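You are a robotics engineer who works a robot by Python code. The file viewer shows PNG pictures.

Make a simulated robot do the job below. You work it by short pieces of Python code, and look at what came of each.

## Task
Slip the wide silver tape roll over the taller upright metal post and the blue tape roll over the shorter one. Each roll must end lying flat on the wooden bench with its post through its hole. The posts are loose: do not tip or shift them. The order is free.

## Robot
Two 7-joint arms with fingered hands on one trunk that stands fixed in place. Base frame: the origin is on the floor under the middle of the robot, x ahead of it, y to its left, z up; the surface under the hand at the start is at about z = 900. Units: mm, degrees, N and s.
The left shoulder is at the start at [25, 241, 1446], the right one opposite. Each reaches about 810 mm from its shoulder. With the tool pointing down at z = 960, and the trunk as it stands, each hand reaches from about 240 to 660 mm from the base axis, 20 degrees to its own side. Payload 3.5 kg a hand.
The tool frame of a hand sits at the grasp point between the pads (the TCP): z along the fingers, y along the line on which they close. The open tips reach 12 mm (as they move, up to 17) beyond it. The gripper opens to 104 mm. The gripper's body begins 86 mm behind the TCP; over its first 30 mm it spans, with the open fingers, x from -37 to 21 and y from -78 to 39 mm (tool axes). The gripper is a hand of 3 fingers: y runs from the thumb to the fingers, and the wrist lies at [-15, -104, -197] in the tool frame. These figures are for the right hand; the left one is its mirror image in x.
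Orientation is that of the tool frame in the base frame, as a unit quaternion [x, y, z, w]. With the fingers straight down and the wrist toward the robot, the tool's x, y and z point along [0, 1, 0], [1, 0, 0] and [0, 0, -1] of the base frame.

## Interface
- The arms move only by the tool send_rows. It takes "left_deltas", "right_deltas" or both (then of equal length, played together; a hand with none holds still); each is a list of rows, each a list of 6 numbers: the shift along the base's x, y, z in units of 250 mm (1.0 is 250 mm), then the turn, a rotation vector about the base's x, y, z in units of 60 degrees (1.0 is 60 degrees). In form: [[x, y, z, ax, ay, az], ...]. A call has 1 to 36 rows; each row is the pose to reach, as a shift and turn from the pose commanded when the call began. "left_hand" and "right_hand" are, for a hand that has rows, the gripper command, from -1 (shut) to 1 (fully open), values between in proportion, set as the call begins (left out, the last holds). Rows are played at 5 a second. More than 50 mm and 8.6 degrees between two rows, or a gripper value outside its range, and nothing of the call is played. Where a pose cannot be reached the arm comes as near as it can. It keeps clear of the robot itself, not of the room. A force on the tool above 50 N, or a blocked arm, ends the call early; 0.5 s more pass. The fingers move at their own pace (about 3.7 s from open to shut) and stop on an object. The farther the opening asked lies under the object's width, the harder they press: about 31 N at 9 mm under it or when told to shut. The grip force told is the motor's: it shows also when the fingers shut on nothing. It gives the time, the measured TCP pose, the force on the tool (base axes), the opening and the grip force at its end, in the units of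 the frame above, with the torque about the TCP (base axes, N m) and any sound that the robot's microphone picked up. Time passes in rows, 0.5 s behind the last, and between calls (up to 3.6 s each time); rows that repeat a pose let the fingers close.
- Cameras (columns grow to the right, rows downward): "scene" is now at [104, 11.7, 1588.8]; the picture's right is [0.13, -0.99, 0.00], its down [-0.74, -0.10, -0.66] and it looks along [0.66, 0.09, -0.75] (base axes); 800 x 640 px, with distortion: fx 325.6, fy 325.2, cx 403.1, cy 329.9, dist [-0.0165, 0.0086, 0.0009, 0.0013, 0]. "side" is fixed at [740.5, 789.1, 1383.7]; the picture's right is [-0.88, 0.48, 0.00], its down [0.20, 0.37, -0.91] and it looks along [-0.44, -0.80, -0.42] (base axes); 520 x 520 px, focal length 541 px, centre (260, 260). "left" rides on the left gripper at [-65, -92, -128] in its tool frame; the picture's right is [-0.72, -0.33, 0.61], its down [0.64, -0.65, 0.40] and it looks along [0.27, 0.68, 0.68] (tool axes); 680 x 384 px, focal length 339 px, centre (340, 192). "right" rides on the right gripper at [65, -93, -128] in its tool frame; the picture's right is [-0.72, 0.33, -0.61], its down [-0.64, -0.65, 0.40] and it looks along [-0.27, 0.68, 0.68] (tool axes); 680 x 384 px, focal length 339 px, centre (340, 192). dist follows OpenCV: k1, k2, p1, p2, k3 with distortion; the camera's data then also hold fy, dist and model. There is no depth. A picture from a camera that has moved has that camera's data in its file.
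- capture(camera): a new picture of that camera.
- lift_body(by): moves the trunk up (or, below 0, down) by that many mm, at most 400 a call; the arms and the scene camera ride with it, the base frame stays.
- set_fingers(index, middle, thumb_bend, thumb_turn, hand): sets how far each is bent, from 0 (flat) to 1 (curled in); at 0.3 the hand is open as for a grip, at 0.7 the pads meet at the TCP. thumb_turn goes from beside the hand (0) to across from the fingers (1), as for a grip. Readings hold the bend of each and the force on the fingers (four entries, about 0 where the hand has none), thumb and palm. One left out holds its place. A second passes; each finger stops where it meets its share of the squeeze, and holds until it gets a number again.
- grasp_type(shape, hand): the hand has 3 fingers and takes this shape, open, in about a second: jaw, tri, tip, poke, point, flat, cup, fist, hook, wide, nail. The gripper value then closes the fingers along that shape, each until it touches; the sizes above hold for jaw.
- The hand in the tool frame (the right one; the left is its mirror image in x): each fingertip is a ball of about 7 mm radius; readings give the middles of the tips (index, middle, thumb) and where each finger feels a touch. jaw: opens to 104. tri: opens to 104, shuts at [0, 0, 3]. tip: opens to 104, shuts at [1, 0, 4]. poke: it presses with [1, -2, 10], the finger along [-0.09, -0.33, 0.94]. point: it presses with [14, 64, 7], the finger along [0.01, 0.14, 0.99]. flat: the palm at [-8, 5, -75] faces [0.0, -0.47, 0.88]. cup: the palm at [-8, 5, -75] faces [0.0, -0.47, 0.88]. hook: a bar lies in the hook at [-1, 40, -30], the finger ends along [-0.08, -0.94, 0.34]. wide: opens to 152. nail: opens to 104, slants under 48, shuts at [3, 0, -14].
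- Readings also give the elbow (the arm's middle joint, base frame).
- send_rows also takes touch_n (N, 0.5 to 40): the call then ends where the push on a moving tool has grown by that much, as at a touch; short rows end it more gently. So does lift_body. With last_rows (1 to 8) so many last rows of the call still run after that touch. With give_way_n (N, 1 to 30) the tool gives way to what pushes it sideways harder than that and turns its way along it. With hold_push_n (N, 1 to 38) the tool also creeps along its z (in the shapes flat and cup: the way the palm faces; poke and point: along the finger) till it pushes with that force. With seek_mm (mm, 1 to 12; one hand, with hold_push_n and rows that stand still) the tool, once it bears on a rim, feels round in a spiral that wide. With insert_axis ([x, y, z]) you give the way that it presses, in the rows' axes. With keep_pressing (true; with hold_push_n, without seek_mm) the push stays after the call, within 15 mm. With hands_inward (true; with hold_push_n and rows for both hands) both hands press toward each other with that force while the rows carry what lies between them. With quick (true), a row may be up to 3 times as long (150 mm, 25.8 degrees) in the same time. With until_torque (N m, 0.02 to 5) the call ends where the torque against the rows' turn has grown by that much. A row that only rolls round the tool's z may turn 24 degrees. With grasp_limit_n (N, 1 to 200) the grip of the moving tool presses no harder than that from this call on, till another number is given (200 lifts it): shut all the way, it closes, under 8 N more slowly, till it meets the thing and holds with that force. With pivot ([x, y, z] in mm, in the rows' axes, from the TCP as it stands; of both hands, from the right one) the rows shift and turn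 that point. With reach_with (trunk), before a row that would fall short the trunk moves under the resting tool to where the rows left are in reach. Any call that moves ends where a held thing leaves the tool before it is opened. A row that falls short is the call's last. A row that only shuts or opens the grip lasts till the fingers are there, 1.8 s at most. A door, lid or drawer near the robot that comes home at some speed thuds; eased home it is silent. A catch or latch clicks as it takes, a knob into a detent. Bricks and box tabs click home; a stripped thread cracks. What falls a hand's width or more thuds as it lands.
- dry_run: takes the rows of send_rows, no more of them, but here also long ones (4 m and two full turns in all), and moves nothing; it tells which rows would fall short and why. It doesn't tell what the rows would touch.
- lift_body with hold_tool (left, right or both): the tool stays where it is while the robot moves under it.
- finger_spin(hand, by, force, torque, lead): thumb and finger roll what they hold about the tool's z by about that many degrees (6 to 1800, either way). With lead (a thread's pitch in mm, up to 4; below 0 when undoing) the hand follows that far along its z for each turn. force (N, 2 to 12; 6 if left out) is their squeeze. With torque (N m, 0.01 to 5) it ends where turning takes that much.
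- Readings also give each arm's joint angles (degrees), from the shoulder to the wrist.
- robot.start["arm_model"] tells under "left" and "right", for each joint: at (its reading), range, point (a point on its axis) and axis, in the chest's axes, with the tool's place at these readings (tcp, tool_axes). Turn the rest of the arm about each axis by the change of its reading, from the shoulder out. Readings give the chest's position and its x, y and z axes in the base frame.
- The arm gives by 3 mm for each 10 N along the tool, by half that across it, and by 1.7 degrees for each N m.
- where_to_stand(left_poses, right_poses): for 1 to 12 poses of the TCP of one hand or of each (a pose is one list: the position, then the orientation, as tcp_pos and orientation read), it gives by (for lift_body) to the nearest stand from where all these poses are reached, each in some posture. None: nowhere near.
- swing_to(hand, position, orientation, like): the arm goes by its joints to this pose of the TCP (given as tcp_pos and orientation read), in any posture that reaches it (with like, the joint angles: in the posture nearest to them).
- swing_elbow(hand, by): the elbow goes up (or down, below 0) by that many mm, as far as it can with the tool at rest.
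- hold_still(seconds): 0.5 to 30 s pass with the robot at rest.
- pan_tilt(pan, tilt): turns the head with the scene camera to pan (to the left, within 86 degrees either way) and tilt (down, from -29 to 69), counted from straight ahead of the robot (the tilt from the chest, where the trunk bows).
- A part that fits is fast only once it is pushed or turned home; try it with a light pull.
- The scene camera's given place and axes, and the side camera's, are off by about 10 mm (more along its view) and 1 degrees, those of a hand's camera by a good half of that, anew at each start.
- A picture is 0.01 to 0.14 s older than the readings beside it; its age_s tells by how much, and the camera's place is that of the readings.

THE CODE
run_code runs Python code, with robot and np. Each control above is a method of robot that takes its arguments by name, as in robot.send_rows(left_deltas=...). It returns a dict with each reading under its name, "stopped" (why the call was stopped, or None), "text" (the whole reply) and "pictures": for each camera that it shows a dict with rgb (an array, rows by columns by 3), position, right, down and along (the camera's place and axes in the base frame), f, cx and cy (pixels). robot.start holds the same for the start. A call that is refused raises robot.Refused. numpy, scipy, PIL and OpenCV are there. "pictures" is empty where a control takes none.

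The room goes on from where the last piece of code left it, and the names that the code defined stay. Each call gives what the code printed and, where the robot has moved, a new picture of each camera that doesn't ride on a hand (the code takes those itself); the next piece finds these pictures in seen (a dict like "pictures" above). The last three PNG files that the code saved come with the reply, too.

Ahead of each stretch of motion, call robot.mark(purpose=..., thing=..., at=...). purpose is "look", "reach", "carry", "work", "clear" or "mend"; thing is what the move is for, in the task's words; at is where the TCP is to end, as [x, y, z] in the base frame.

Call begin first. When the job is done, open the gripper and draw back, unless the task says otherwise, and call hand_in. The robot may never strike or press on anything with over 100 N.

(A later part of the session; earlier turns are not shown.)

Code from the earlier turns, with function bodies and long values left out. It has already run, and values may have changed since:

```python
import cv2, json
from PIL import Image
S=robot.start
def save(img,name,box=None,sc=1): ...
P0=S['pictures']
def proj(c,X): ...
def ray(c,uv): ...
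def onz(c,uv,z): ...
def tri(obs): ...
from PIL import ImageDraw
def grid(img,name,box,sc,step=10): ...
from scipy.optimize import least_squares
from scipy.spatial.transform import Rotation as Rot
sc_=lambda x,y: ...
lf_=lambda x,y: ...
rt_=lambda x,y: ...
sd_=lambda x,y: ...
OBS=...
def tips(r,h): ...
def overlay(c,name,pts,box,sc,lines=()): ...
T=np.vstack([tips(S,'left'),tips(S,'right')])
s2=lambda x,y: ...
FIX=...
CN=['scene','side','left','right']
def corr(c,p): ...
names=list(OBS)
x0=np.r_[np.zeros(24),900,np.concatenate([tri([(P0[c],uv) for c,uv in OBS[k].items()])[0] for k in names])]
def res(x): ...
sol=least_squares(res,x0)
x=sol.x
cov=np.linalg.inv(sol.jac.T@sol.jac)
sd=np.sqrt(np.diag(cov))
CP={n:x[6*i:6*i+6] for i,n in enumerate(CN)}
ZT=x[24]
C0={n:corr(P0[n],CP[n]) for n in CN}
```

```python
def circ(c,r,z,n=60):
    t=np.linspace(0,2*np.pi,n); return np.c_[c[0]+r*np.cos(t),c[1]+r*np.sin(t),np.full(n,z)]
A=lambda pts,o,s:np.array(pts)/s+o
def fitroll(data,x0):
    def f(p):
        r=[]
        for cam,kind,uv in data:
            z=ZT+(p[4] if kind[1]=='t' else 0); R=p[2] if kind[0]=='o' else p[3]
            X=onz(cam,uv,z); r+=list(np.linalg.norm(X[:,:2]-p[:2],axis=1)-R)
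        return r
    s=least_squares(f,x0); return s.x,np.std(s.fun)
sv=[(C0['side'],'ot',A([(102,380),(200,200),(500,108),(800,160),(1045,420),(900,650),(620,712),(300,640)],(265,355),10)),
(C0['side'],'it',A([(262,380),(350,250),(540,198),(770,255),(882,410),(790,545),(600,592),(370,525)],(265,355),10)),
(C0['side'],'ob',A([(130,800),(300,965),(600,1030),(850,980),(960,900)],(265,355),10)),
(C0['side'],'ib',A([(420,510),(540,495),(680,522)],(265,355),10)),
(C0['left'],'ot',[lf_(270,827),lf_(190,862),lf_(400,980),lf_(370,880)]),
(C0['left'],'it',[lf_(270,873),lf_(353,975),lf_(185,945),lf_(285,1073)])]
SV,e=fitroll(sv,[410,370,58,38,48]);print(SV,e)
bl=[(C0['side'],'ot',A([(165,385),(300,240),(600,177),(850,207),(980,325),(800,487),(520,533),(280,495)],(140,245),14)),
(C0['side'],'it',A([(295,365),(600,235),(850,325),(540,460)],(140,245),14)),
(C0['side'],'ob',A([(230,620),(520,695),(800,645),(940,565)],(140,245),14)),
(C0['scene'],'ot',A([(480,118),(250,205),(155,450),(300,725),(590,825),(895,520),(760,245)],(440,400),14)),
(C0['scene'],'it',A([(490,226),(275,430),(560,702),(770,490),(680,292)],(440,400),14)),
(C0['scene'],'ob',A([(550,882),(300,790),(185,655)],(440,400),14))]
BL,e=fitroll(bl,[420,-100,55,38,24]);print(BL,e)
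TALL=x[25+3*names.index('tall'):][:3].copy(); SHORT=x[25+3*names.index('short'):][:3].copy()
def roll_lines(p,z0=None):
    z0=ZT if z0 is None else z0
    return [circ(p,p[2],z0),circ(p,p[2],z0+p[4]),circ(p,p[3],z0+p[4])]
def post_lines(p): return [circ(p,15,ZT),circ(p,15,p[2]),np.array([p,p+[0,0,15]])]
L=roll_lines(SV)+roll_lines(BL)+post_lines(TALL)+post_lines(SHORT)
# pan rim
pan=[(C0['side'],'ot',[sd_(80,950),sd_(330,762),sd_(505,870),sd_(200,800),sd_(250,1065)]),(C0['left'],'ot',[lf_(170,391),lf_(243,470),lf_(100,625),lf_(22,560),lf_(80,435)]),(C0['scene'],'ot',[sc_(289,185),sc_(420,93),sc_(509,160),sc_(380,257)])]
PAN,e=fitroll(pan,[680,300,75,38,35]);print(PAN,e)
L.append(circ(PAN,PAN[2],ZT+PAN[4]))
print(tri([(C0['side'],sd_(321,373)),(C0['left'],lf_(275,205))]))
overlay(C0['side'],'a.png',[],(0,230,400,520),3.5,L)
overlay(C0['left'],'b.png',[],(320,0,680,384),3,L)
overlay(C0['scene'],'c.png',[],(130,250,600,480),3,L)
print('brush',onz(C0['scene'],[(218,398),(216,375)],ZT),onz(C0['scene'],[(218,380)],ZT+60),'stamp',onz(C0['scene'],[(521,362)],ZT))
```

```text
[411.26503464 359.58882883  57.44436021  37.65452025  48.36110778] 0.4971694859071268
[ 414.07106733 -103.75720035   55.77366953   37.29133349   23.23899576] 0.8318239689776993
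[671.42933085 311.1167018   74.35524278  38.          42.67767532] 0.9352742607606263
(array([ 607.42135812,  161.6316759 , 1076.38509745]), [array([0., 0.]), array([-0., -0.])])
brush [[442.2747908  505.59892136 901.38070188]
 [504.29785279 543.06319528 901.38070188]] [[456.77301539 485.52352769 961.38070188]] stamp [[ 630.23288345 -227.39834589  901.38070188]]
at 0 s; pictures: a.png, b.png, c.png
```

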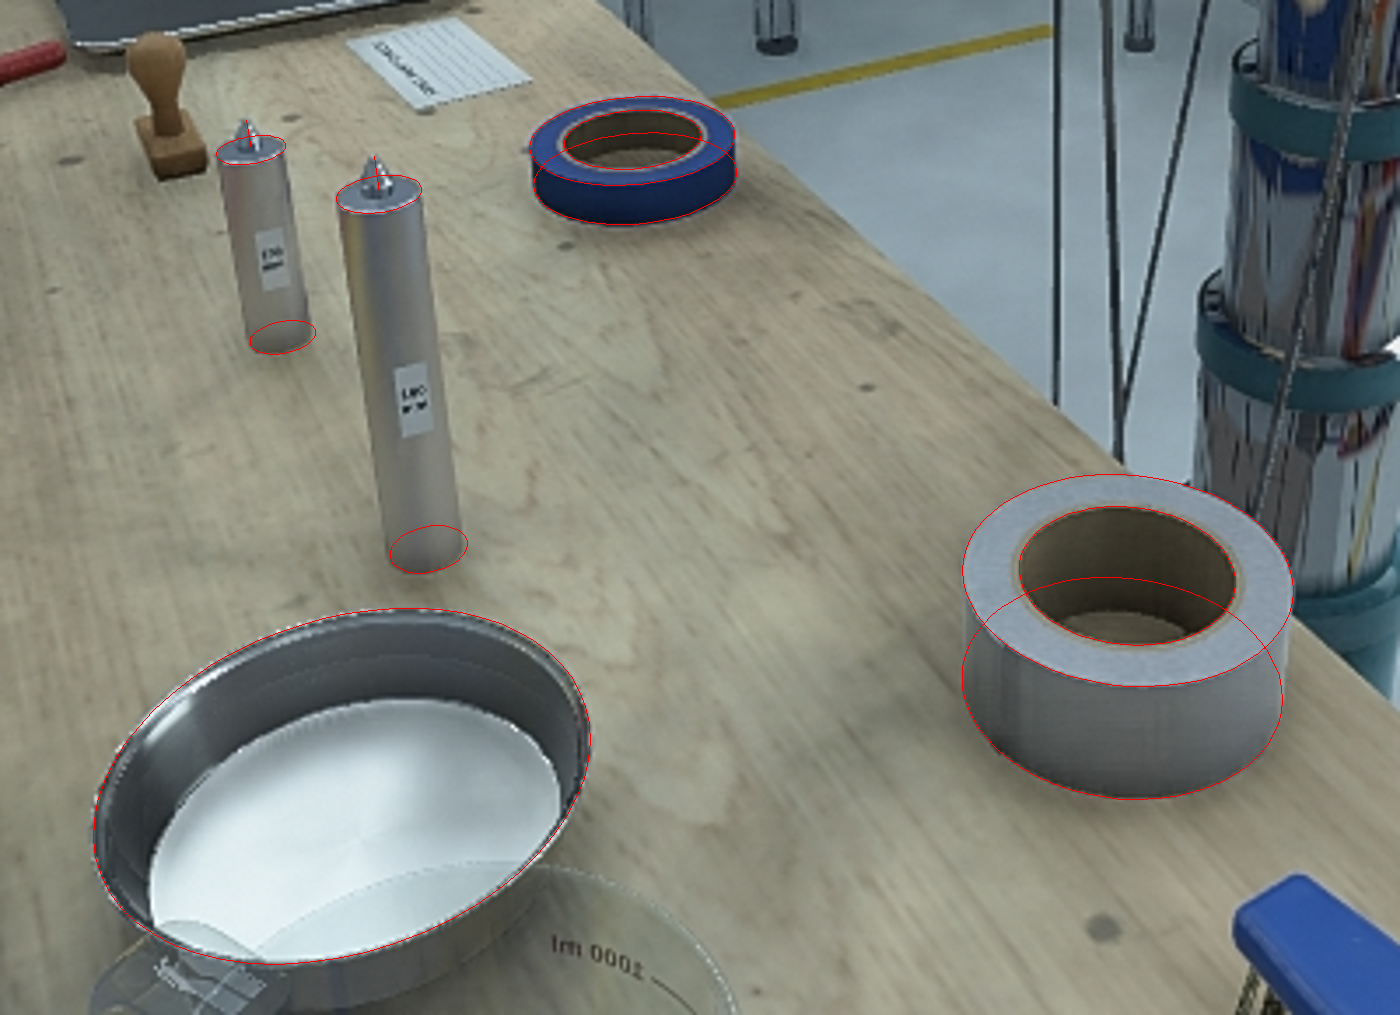

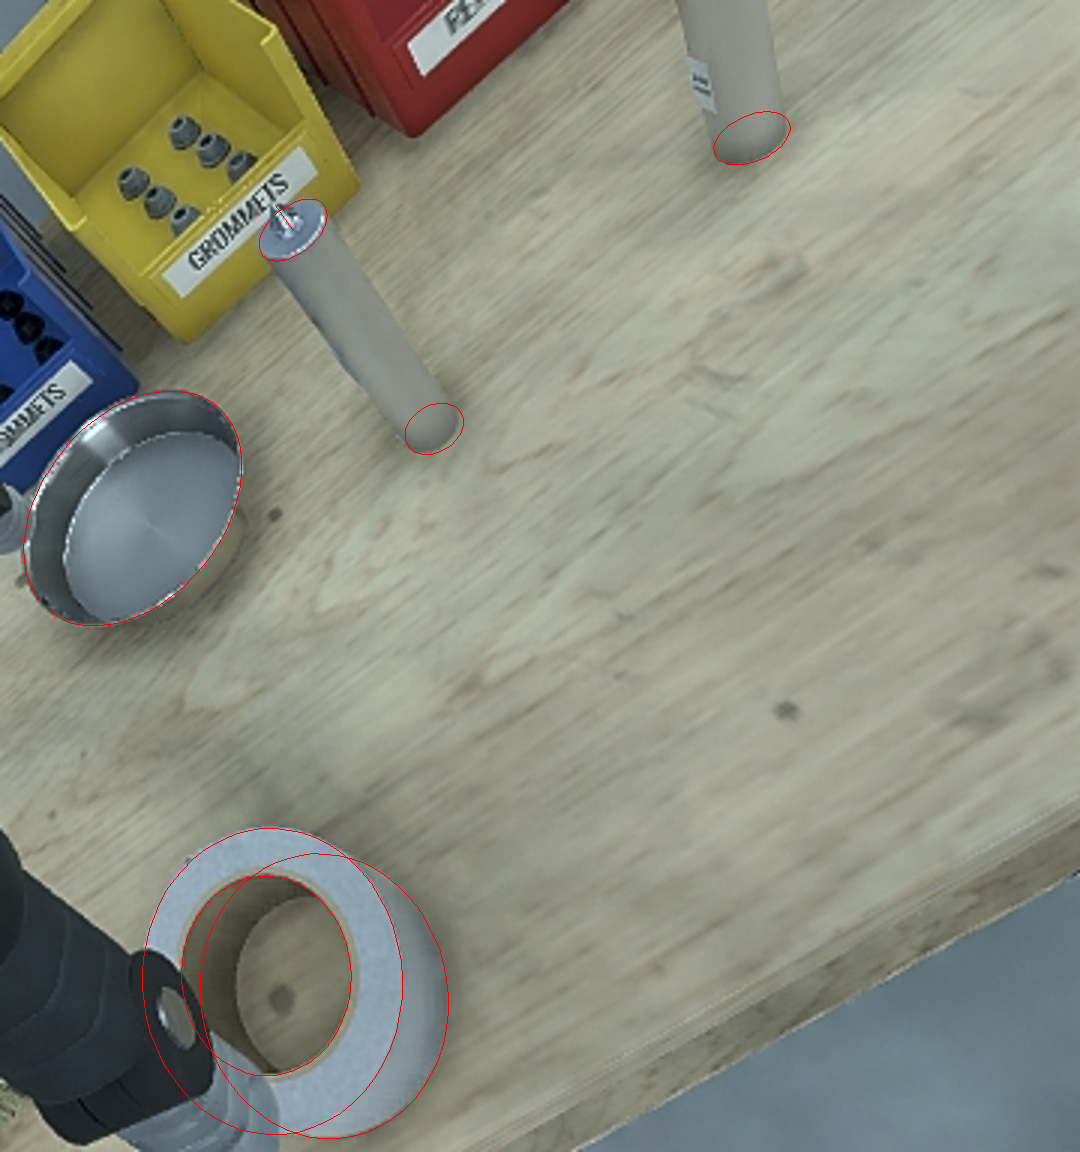

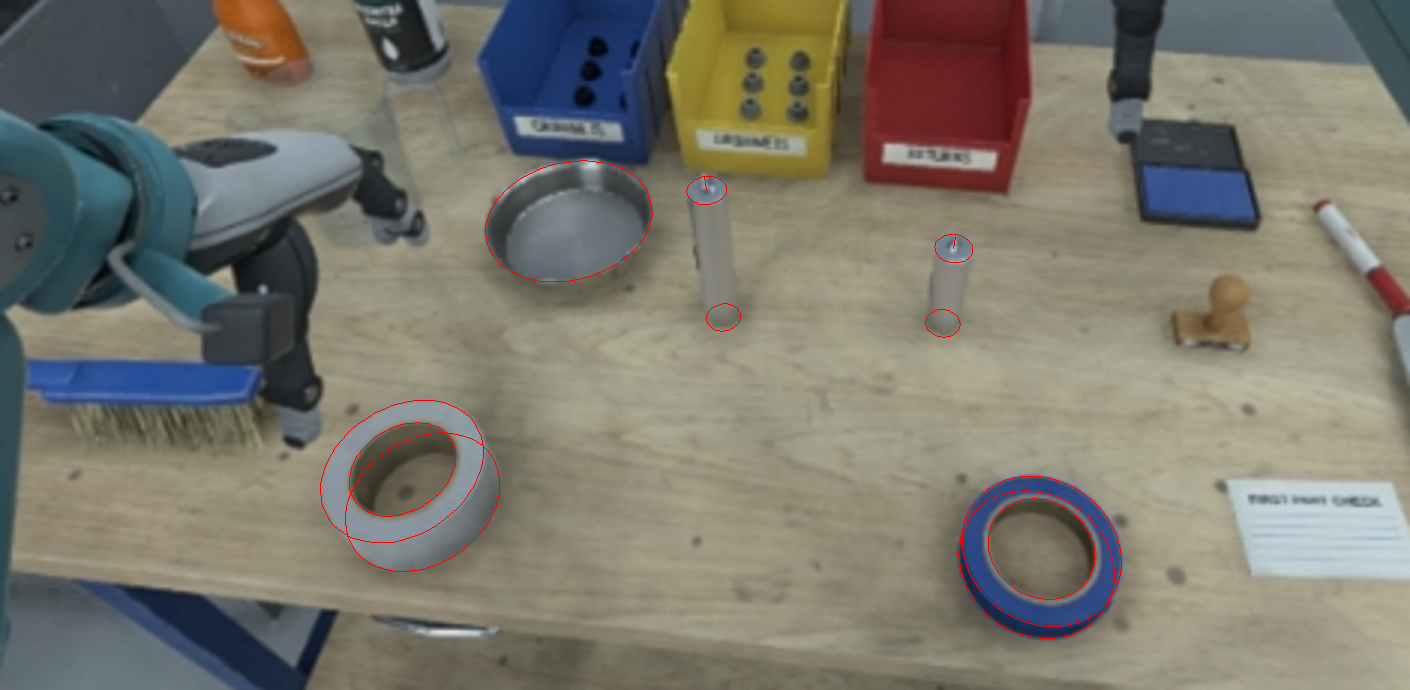

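```python
RD=Rot.from_matrix(np.array([[0,1,0],[1,0,0],[0,0,-1]]).T)
def ori(hand,tilt,yaw):
    s=1 if hand=='right' else -1
    return Rot.from_euler('z',yaw,degrees=True)*Rot.from_euler('x',s*tilt,degrees=True)*RD
def rows_from(p0,R0,poses):
    return [list((np.array(p)-p0)/250)+list(np.degrees((R*R0.inv()).as_rotvec())/60) for p,R in poses]
cur={h:(np.array(S[h+'_tcp_pos']),Rot.from_quat(S[h+'_orientation'])) for h in('left','right')}
for yl,yr in [(10,-10),(10,-30)]:
    Rl=ori('left',45,yl); Rr=ori('right',42,yr)
    Rl0=ori('left',45,yl+20); Rr0=ori('right',42,yr)
    lp=[([411,380,1000],Rl0),([411,360,933],Rl0),([450,320,1100],Rl0),([608,163,1135],Rl),([608,163,1030],Rl),([608,163,933],Rl)]
    rp=[([414,-124,980],Rr0),([414,-104,916],Rr0),([500,-70,1050],Rr0),([622,-30,1060],Rr),([622,-30,990],Rr),([622,-30,916],Rr)]
    f=lambda ps:[list(map(float,p))+list(map(float,R.as_quat())) for p,R in ps]
    print(robot.where_to_stand(left_poses=f(lp),right_poses=f(rp))['text'])
    d=robot.dry_run(left_deltas=rows_from(*cur['left'],lp));print(d)
    d=robot.dry_run(right_deltas=rows_from(*cur['right'],rp));print(d)
```

```text
by: -200.0
{'stopped': None, 'text': 'left hand would fall short: row 6 (row 6: the arm is stretched; short by 20.0 mm and 0.0 degrees; the last pose is in reach with the trunk moved by -100.0 mm; with reach_with the robot looks for a place from which the rows are in reach)\nleft fingertips at the last pose, as now bent (base frame): [[666.0, 167.0, 935.0], [665.0, 178.0, 923.0], [550.0, 151.0, 932.0]]', 'left hand would fall short': 'row 6 (row 6: the arm is stretched; short by 20.0 mm and 0.0 degrees; the last pose is in reach with the trunk moved by -100.0 mm; with reach_with the robot looks for a place from which the rows are in reach)', 'left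 fingertips at the last pose, as now bent (base frame)': [[666.0, 167.0, 935.0], [665.0, 178.0, 923.0], [550.0, 151.0, 932.0]], 'pictures': {}}
{'stopped': None, 'text': 'right hand would fall short: row 6 (row 6: the arm is stretched; short by 59.0 mm and 0.0 degrees; the last pose is in reach with the trunk moved by -150.0 mm; with reach_with the robot looks for a place from which the rows are in reach)\nright fingertips at the last pose, as now bent (base frame): [[681.0, -33.0, 918.0], [680.0, -45.0, 906.0], [565.0, -18.0, 914.0]]', 'right hand would fall short': 'row 6 (row 6: the arm is stretched; short by 59.0 mm and 0.0 degrees; the last pose is in reach with the trunk moved by -150.0 mm; with reach_with the robot looks for a place from which the rows are in reach)', 'right fingertips at the last pose, as now bent (base frame)': [[681.0, -33.0, 918.0], [680.0, -45.0, 906.0], [565.0, -18.0, 914.0]], 'pictures': {}}
by: -200.0
{'stopped': None, 'text': 'left hand would fall short: row 6 (row 6: the arm is stretched; short by 20.0 mm and 0.0 degrees; the last pose is in reach with the trunk moved by -100.0 mm; with reach_with the robot looks for a place from which the rows are in reach)\nleft fingertips at the last pose, as now bent (base frame): [[666.0, 167.0, 935.0], [665.0, 178.0, 923.0], [550.0, 151.0, 932.0]]', 'left hand would fall short': 'row 6 (row 6: the arm is stretched; short by 20.0 mm and 0.0 degrees; the last pose is in reach with the trunk moved by -100.0 mm; with reach_with the robot looks for a place from which the rows are in reach)', 'left fingertips at the last pose, as now bent (base frame)': [[666.0, 167.0, 935.0], [665.0, 178.0, 923.0], [550.0, 151.0, 932.0]], 'pictures': {}}
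{'stopped': None, 'text': 'right hand would fall short: row 6 (row 6: the arm is stretched; short by 32.0 mm and 0.0 degrees; the last pose is in reach with the trunk moved by -100.0 mm; with reach_with the robot looks for a place from which the rows are in reach)\nright fingertips at the last pose, as now bent (base frame): [[676.0, -53.0, 918.0], [671.0, -64.0, 906.0], [573.0, 1.0, 914.0]]', 'right hand would fall short': 'row 6 (row 6: the arm is stretched; short by 32.0 mm and 0.0 degrees; the last pose is in reach with the trunk moved by -100.0 mm; with reach_with the robot looks for a place from which the rows are in reach)', 'right fingertips at the last pose, as now bent (base frame)': [[676.0, -53.0, 918.0], [671.0, -64.0, 906.0], [573.0, 1.0, 914.0]], 'pictures': {}}
at 0 s; pictures: scene, side
```

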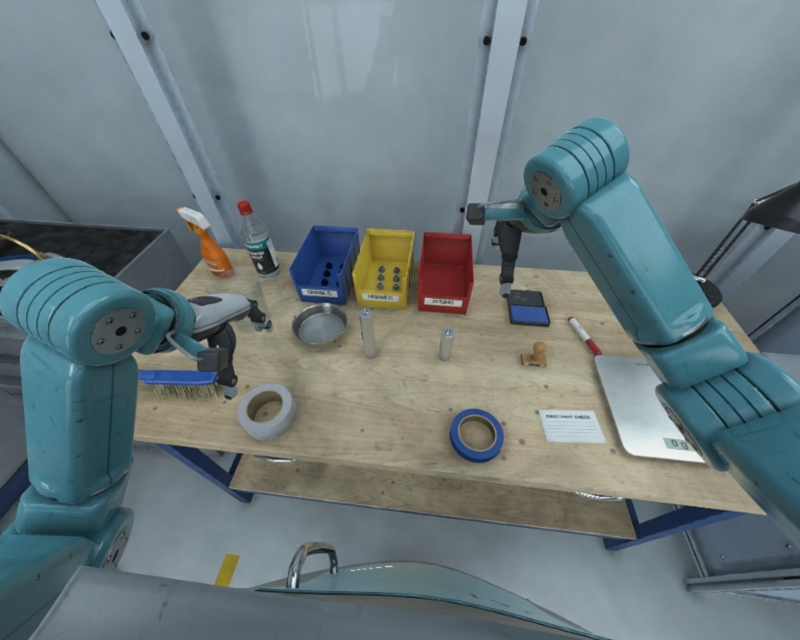

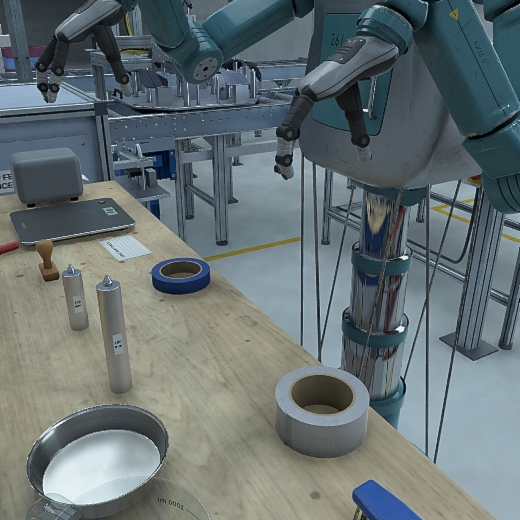

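```python
AM=S['arm_model']
def fk(h,q,cp,ca):
    m=AM[h]; R=np.eye(3); t=np.zeros(3); pts=[]
    for i in range(7):
        p=np.array(m['point'][i]); a=np.array(m['axis'][i]); a=a/np.linalg.norm(a)
        pts.append(R@p+t)
        Ri=Rot.from_rotvec(a*np.radians(q[i]-m['at'][i])).as_matrix()
        t=t+R@(p-Ri@p); R=R@Ri
    B=np.array(ca).T
    return B@(R@np.array(m['tcp'])+t)+cp, Rot.from_matrix(B@R@np.array(m['tool_axes']).T), np.array(pts)@B.T+cp
def ik(h,p,R,q0,cp,ca):
    rg=np.array(AM[h]['range'])
    def f(q):
        a,b,_=fk(h,q,cp,ca); return np.r_[a-p,np.degrees((b*R.inv()).as_rotvec())*4,(q-q0)*.02]
    s=least_squares(f,np.clip(q0,rg[:,0]+.01,rg[:,1]-.01),bounds=(rg[:,0],rg[:,1])); return s.x,np.linalg.norm(s.fun[:6])
from scipy.spatial.transform import Slerp
def sim(h,poses,dz):
    cp=np.array(S['chest position'])+[0,0,dz]; ca=S['chest axes']; q=np.array(S[h+'_joint angles'])
    p0,R0=cur[h]; p0=p0+[0,0,dz]
    for p,R in poses:
        sl=Slerp([0,1],Rot.concatenate([R0,R]))
        for t in np.linspace(0,1,7)[1:]: q,e=ik(h,p0+(np.array(p)-p0)*t,sl(t),q,cp,ca)
        pts=fk(h,q,cp,ca)[2]; print('  ',p,q.round(),round(e,1),'elbow',pts[3].round(),'wrist',pts[5].round())
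        p0,R0=np.array(p,float),R
for dz in(-120,-160):
    print(dz)
    Rl=ori('left',45,15); Rr=ori('right',42,-25); Rl0=ori('left',45,30); Rr0=ori('right',42,-20)
    lp=[([411,380,1000],Rl0),([411,360,933],Rl0),([450,320,1100],Rl0),([608,163,1135],Rl),([608,163,1030],Rl),([608,163,933],Rl)]
    rp=[([414,-124,980],Rr0),([414,-104,916],Rr0),([500,-70,1050],Rr0),([622,-30,1060],Rr),([622,-30,990],Rr),([622,-30,916],Rr)]
    sim('left',lp,dz); sim('right',rp,dz)
print('edge',onz(C0['scene'],[(200,449),(400,470),(600,492)],ZT))
grid(P0['scene']['rgb'],'a.png',(170,190,350,370),6)
grid(P0['side']['rgb'],'b.png',(260,0,440,200),6)
```

```text
-120
   [411, 380, 1000] [ -1.   8.  39. 113.  48. -77.  15.] 0.0 elbow [  36.  302. 1029.] wrist [ 245.  458. 1129.]
   [411, 360, 933] [ -4.   3.  37. 106.  48. -67.   6.] 0.0 elbow [  22.  274. 1024.] wrist [ 245.  438. 1062.]
   [450, 320, 1100] [ 12.   8.  30. 125.  36. -91.  33.] 0.0 elbow [ 106.  297. 1039.] wrist [ 284.  398. 1229.]
   [608, 163, 1135] [ 40.   1.   7.  90.  25. -81.  31.] 0.0 elbow [ 237.  248. 1110.] wrist [ 468.  281. 1264.]
   [608, 163, 1030] [ 31.   0.   8.  82.  28. -66.  22.] 0.0 elbow [ 202.  245. 1080.] wrist [ 468.  281. 1159.]
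   [608, 163, 933] [ 29.   0.   8.  66.  35. -51.  10.] 0.0 elbow [ 191.  245. 1072.] wrist [ 468.  281. 1062.]
   [414, -124, 980] [ -3.  24. -20. 125.  13. -58.  67.] 0.0 elbow [  31. -354. 1044.] wrist [ 267. -223. 1116.]
   [414, -104, 916] [ -6.  19. -23. 113.   7. -46.  66.] 0.0 elbow [  18. -331. 1036.] wrist [ 267. -203. 1052.]
   [500, -70, 1050] [ 19.  12. -24. 114.  12. -72.  66.] 0.0 elbow [ 142. -294. 1051.] wrist [ 353. -169. 1186.]
   [622, -30, 1060] [ 39.   1. -26.  81.   7. -63.  68.] 0.0 elbow [ 230. -232. 1103.] wrist [ 467. -116. 1196.]
   [622, -30, 990] [ 35.   0. -27.  73.   5. -51.  68.] 0.0 elbow [ 214. -230. 1089.] wrist [ 467. -116. 1126.]
   [622, -30, 916] [ 34.  -1. -27.  58.   4. -36.  68.] 0.0 elbow [ 210. -221. 1086.] wrist [ 467. -116. 1052.]
-160
   [411, 380, 1000] [  2.   9.  41. 118.  47. -84.  20.] 0.0 elbow [ 53. 308. 991.] wrist [ 245.  458. 1129.]
   [411, 360, 933] [ -2.   3.  39. 112.  46. -74.  11.] 0.0 elbow [ 32. 275. 984.] wrist [ 245.  438. 1062.]
   [450, 320, 1100] [ 18.  10.  30. 127.  36. -99.  37.] 0.0 elbow [ 133.  309. 1011.] wrist [ 284.  398. 1229.]
   [608, 163, 1135] [ 44.   2.   6.  91.  26. -86.  34.] 0.0 elbow [ 253.  254. 1087.] wrist [ 468.  281. 1264.]
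   [608, 163, 1030] [ 34.   1.   6.  86.  27. -72.  27.] 0.0 elbow [ 213.  250. 1048.] wrist [ 468.  281. 1159.]
   [608, 163, 933] [ 29.   1.   7.  74.  32. -57.  17.] 0.0 elbow [ 192.  248. 1033.] wrist [ 468.  281. 1062.]
   [414, -124, 980] [ -0.  23. -18. 130.  15. -66.  67.] 0.0 elbow [  45. -352. 1004.] wrist [ 267. -223. 1116.]
   [414, -104, 916] [ -4.  20. -22. 121.   9. -54.  66.] 0.0 elbow [  25. -332.  996.] wrist [ 267. -203. 1052.]
   [500, -70, 1050] [ 23.  11. -23. 118.  14. -79.  67.] 0.0 elbow [ 163. -289. 1020.] wrist [ 353. -169. 1186.]
   [622, -30, 1060] [ 42.   0. -25.  84.   8. -69.  68.] 0.0 elbow [ 242. -231. 1075.] wrist [ 467. -116. 1196.]
   [622, -30, 990] [ 37.   1. -26.  78.   6. -58.  68.] 0.0 elbow [ 222. -232. 1056.] wrist [ 467. -116. 1126.]
   [622, -30, 916] [ 34.  -0. -27.  67.   5. -44.  68.] 0.0 elbow [ 210. -227. 1046.] wrist [ 467. -116. 1052.]
edge [[ 320.20256573  483.83591712  901.38070188]
 [ 326.3097751    51.21769531  901.38070188]
 [ 328.30633577 -341.97380702  901.38070188]]
at 0 s; pictures: a.png, b.png
```

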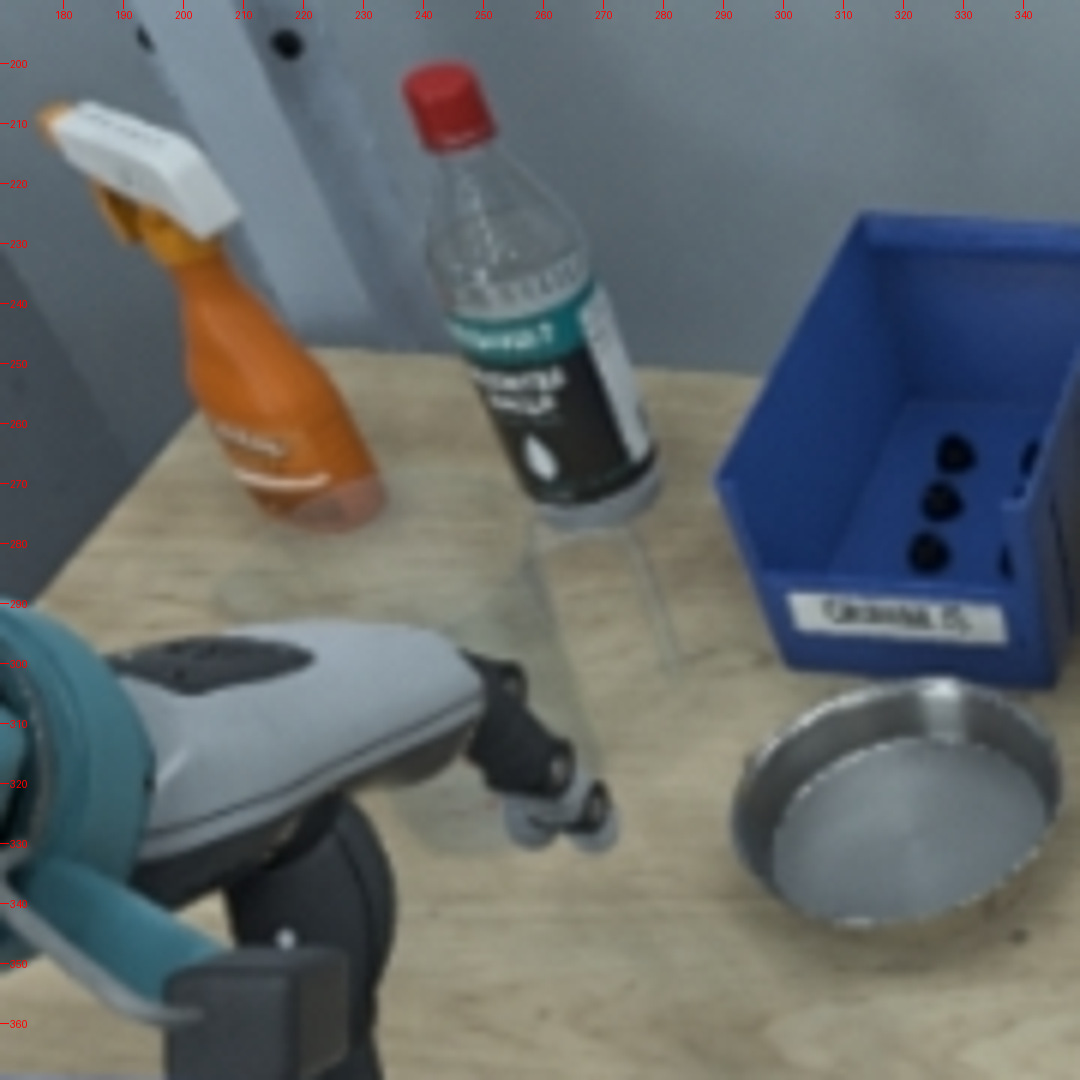

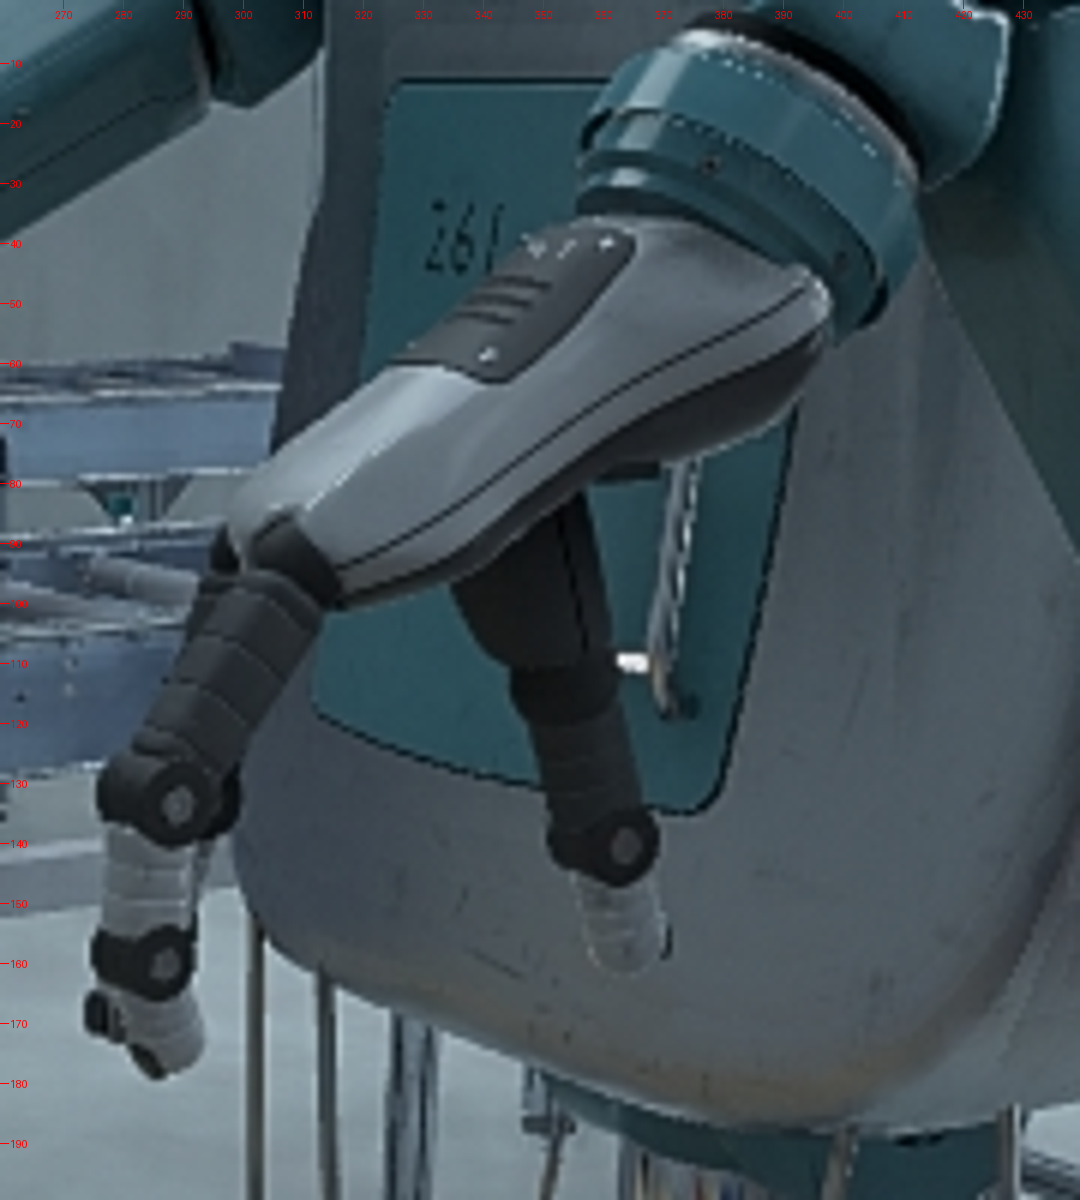

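```python
from scipy.interpolate import PchipInterpolator
def pose(r,h): return np.array(r[h+'_tcp_pos'],float),Rot.from_quat(r[h+'_orientation'])
def show(r,h):
    print('t',r['time'],'stopped',r['stopped'])
    for k in r:
        if k.startswith(h) or k in('chest position',) or 'sound' in k: print('  ',k,r[k])
def path(p0,R0,wps,vmax=36,wmax=6.5,nmin=3):
    P=np.array([p0]+[w[0] for w in wps],float); Rs=[R0]+[w[1] for w in wps]
    V=np.array([np.degrees((R*R0.inv()).as_rotvec()) for R in Rs])
    seg=np.maximum(np.linalg.norm(np.diff(P,axis=0),axis=1)/vmax,np.linalg.norm(np.diff(V,axis=0),axis=1)/wmax)
    s=np.r_[0,np.cumsum(seg)]; f=PchipInterpolator(s,np.c_[P,V])
    n=max(nmin,int(np.ceil(s[-1]+2)))
    v=np.minimum(1,np.minimum(np.arange(n)+.7,n-np.arange(n)-.5)/2.5); u=np.cumsum(v)/v.sum()*s[-1]
    return [(a[:3],Rot.from_rotvec(np.radians(a[3:]))*R0) for a in f(u)]
def go(h,poses,grip=None,**kw):
    global last
    a={h+'_deltas':[list(map(float,r)) for r in rows_from(*cur[h],poses)]}
    if grip is not None: a[h+'_hand']=grip
    r=robot.send_rows(**a,**kw); last=r
    cur[h]=(np.array(poses[-1][0],float),poses[-1][1]) if r['stopped'] is None else pose(r,h)
    show(r,h); return r
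RL0=ori('left',45,30)
robot.mark(purpose='reach',thing='wide silver tape roll',at=[411,360,931])
r=robot.lift_body(by=-130); print(r['text'])
r=robot.grasp_type(shape='wide',hand='left'); show(r,'left')
cur={h:pose(r,h) for h in('left','right')}
PRE=np.array([407,367,985.])
pp=path(*cur['left'],[([395,352,1035],ori('left',38,25)),(PRE,RL0)])
print(len(pp),robot.dry_run(left_deltas=rows_from(*cur['left'],pp))['text'])
```

```text
time: 2.1
left_tcp_pos: [363.8, 270.9, 1070.0]
left_orientation: [0.707, 0.707, -0.014, -0.012]
left_ft_force: [0.2, -0.7, 0.1]
left_wrist_torque: [0.02, -0.01, -0.01]
left_finger_gap: 103.7
left_gripper_force: 0.0
left_shape: jaw
left_bend: [0.3, 0.3, 0.3, 0.97]
left_finger forces: [0.0, 0.0, 0.1, 0.1, 0.0, 0.1]
left_fingertips: [[-6.0, 57.7, 3.1], [11.8, 59.2, 4.4], [-0.2, -59.4, 1.7]]
left_joint angles: [12.6, 30.8, -0.3, 144.0, 29.9, -111.7, 26.7]
left_elbow: [109.7, 395.4, 1064.8]
right_tcp_pos: [542.8, -93.2, 1133.6]
right_orientation: [0.707, 0.707, 0.0, 0.0]
right_ft_force: [-0.7, -0.4, 1.3]
right_wrist_torque: [0.01, 0.03, -0.04]
right_finger_gap: 103.8
right_gripper_force: 0.1
right_shape: jaw
right_bend: [0.3, 0.3, 0.3, 0.97]
right_finger forces: [0.0, 0.0, 0.0, 0.0, 0.0, 0.1]
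right_fingertips: [[5.7, 57.9, 3.2], [-10.9, 59.2, 3.8], [-0.2, -59.0, 2.1]]
right_joint angles: [53.6, 4.7, -30.5, 99.2, 11.3, -108.1, 32.6]
right_elbow: [287.1, -249.4, 1140.9]
trunk travel left (down, up): [-410.0, 344.0]
chest position: [20.0, -0.8, 1316.6]
chest axes: [[0.9984, 0.0, -0.0557], [0.0, 1.0, 0.0001], [0.0557, -0.0001, 0.9984]]
head pan, tilt: [7.7, 48.5]
t 3.0 stopped None
   left_tcp_pos [364.2, 270.9, 1069.7]
   left_orientation [0.707, 0.707, -0.014, -0.012]
   left_ft_force [-0.6, -0.2, 0.6]
   left_wrist_torque [-0.02, 0.01, -0.01]
   left_finger_gap 149.5
   left_gripper_force 0.1
   left_shape wide
   left_bend [0.16, 0.18, 0.0, 1.0]
   left_finger forces [0.0, 0.0, 0.0, 0.0, 0.1, 0.1]
   left_fingertips [[-6.0, 80.7, -12.5], [11.3, 81.7, -10.9], [1.2, -82.8, -13.7]]
   left_joint angles [12.5, 30.8, -0.2, 144.0, 29.9, -111.7, 26.7]
   left_elbow [109.7, 395.4, 1064.8]
   chest position [20.2, -0.4, 1316.0]
11 every row is in reach
left fingertips at the last pose, as now bent (base frame): [[474.0, 413.0, 998.0], [469.0, 422.0, 984.0], [329.0, 336.0, 994.0]]
at 3 s; pictures: scene, side
```

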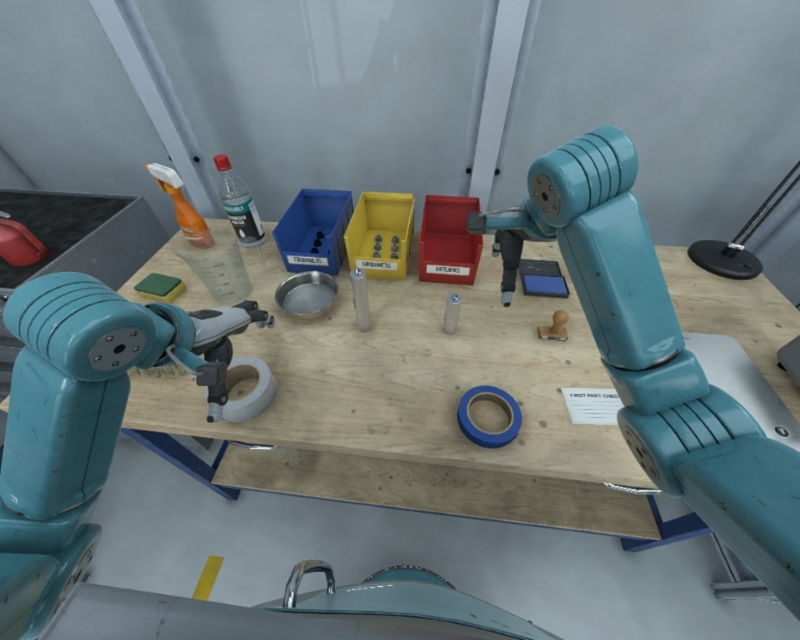

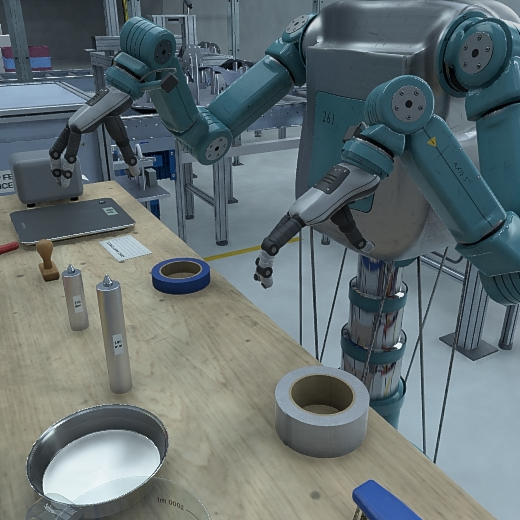

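```python
def caps(ns=('scene','side','left','right')): return {n:robot.capture(camera=n)['pictures'][n] for n in ns}
P1=caps(); R1=r
r=go('left',pp); R2=r
P2=caps()
C2={n:corr(P2[n],CP[n]) for n in CN}
overlay(C2['left'],'a.png',tips(r,'left'),(0,0,680,384),2.2,L)
overlay(C2['side'],'b.png',tips(r,'left'),(200,200,520,520),3.5,L)
overlay(C2['right'],'c.png',tips(r,'right'),(0,0,680,384),2.2,L)
```

```text
t 5.7 stopped None
   left_tcp_pos [406.3, 367.4, 985.6]
   left_orientation [0.463, 0.8, -0.192, 0.33]
   left_ft_force [0.0, -0.5, -0.1]
   left_wrist_torque [-0.03, 0.01, 0.01]
   left_finger_gap 151.8
   left_gripper_force 0.0
   left_shape wide
   left_bend [0.14, 0.16, 0.0, 1.0]
   left_finger forces [0.0, 0.0, 0.0, 0.0, 0.0, 0.0]
   left_fingertips [[-5.8, 82.8, -14.0], [11.2, 83.1, -14.6], [0.2, -82.5, -14.8]]
   left_joint angles [-8.8, 13.8, 34.2, 117.3, 52.6, -68.1, 21.9]
   left_elbow [2.8, 327.0, 1025.2]
   left joints allow a turn about the tool's z of [190.0, -140.0]
   chest position [20.2, -0.4, 1315.9]
at 6 s; pictures: scene, side, a.png, b.png, c.png
```

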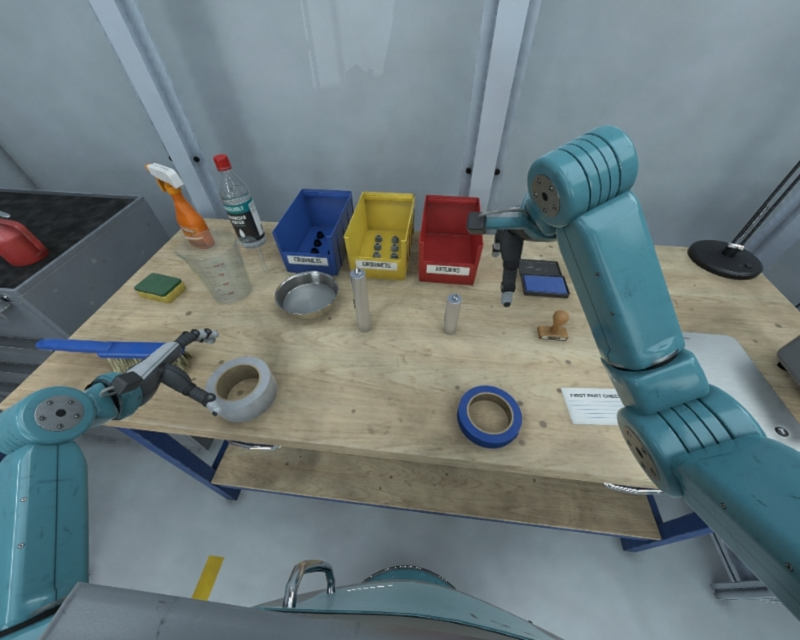

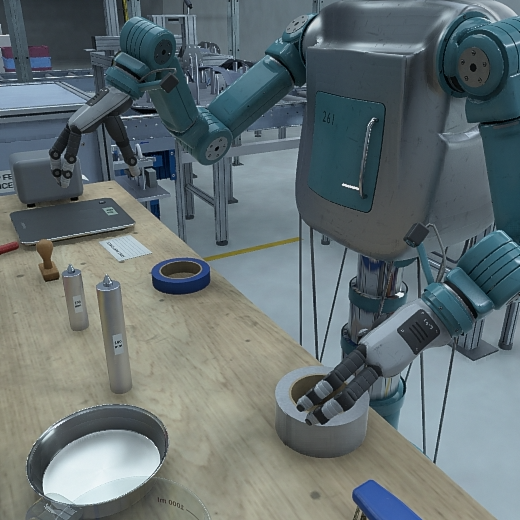

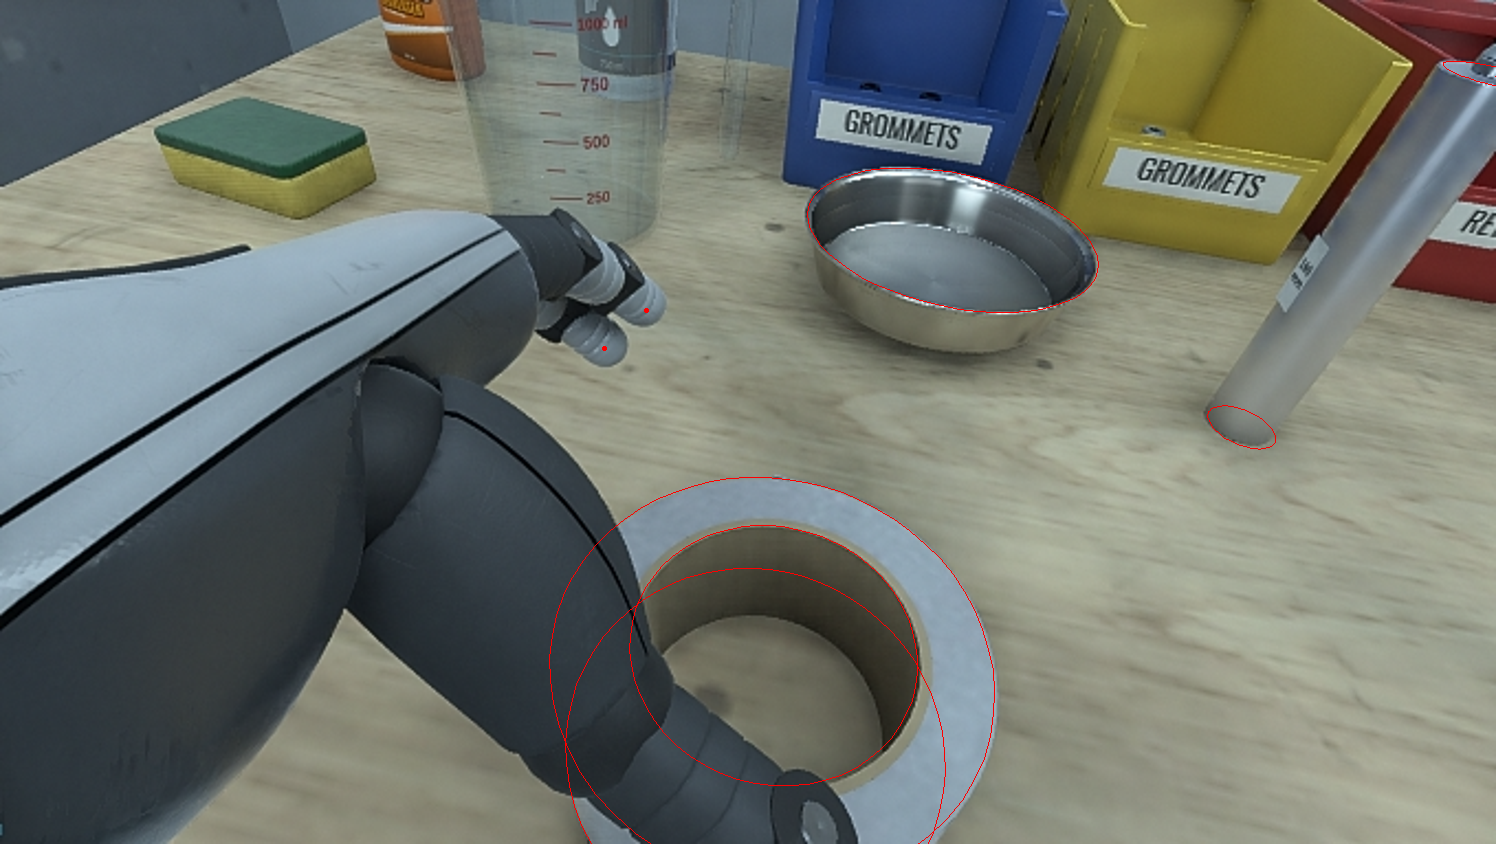

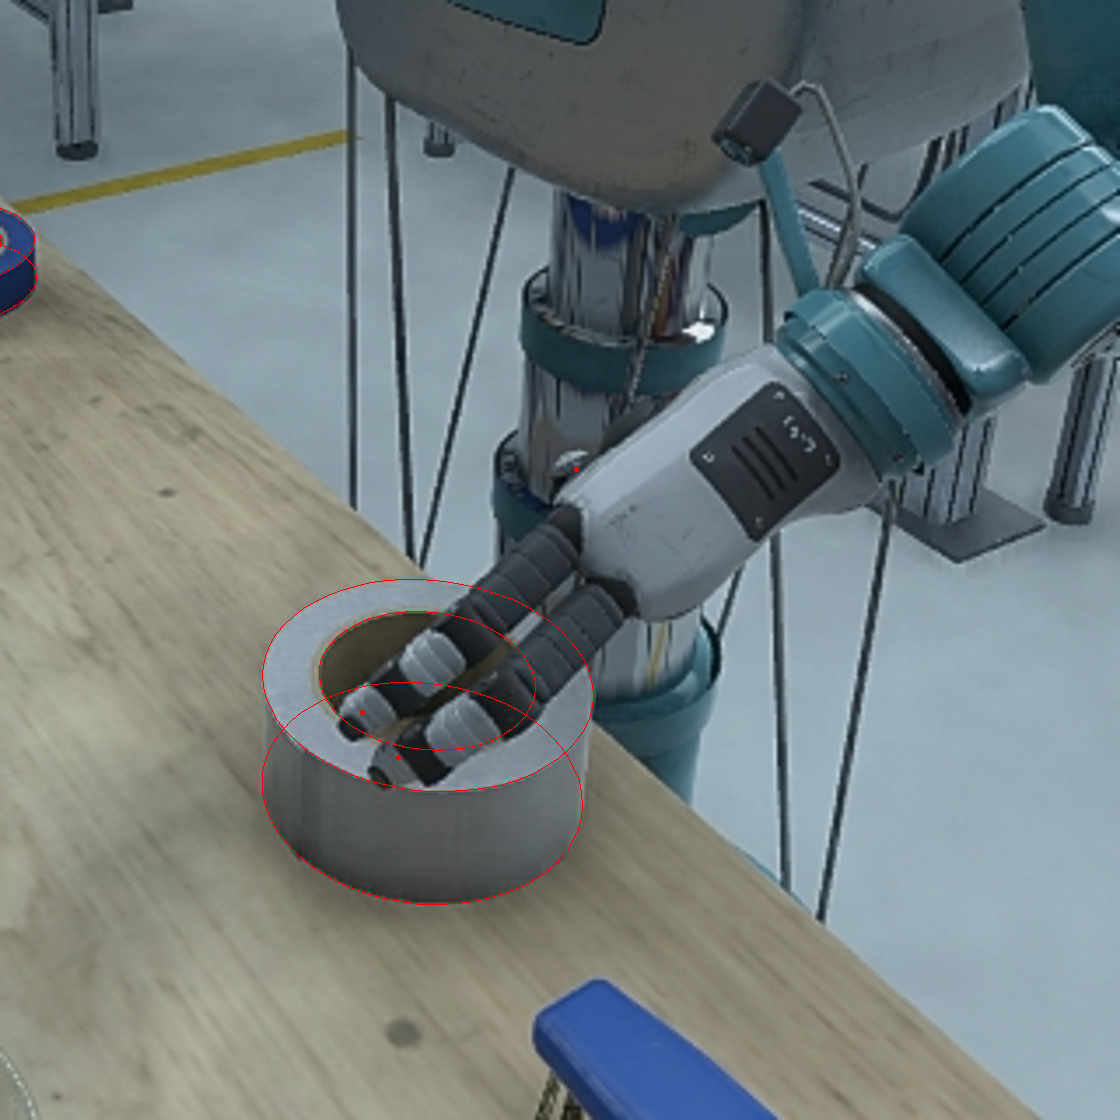

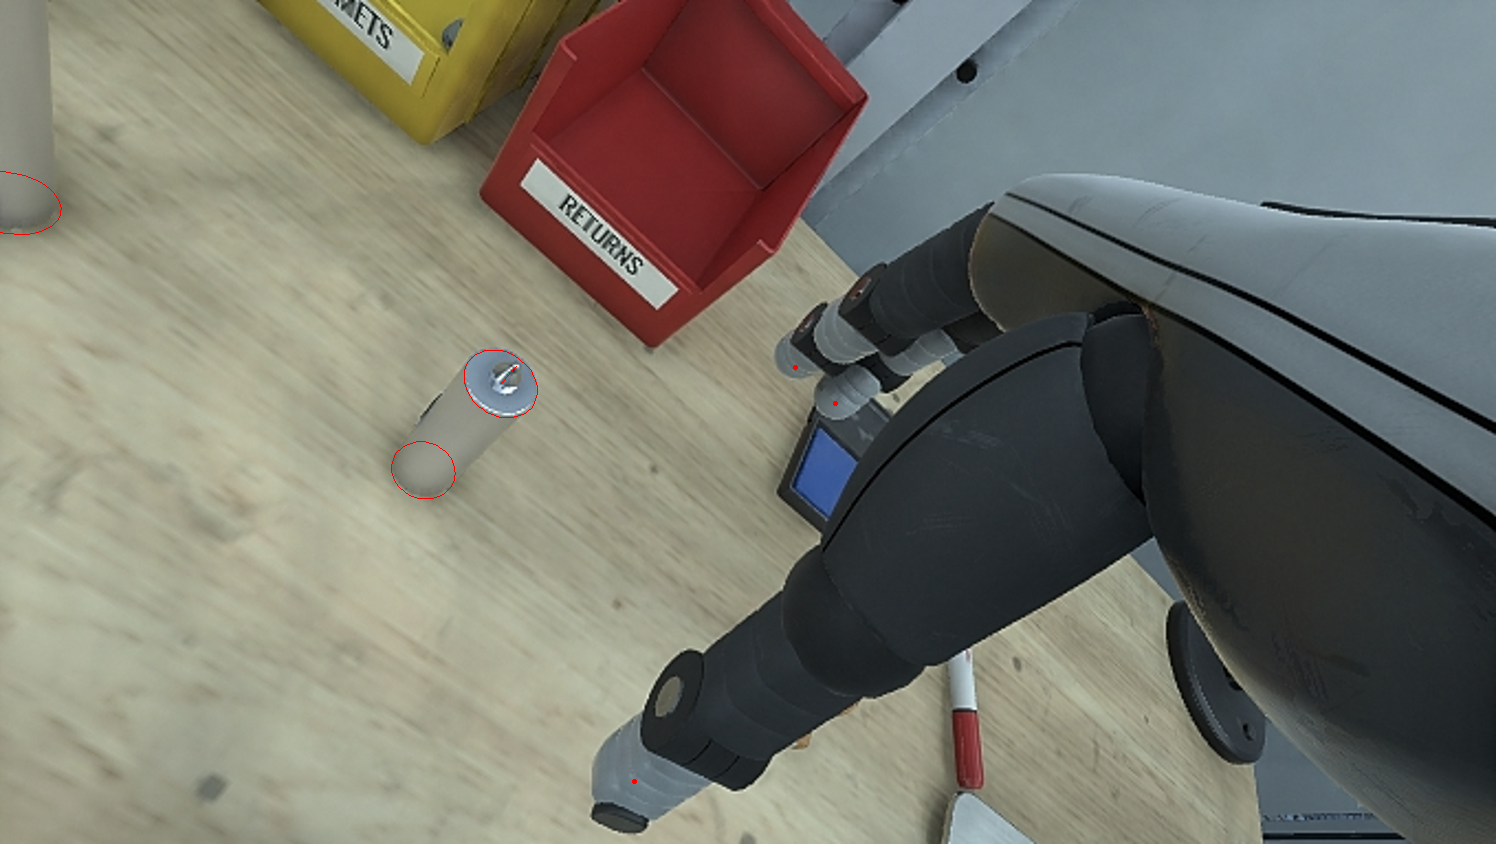

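```python
def toolgrid(r,h,xx):
    p,R=pose(r,h); Ls=[]
    for y in range(-100,101,20): Ls.append(p+R.apply([[xx,y,-120],[xx,y,20]]))
    for z in range(-120,21,20): Ls.append(p+R.apply([[xx,-100,z],[xx,100,z]]))
    return Ls
overlay(C0['side'],'a.png',tips(S,'left'),(250,40,420,210),7,toolgrid(S,'left',0))
overlay(corr(P1['side'],CP['side']),'b.png',tips(R1,'left'),(240,150,410,320),7,toolgrid(R1,'left',0))
overlay(C2['scene'],'c.png',tips(R2,'left'),(100,310,290,440),7)
```

```text
at 6 s; pictures: a.png, b.png, c.png
```

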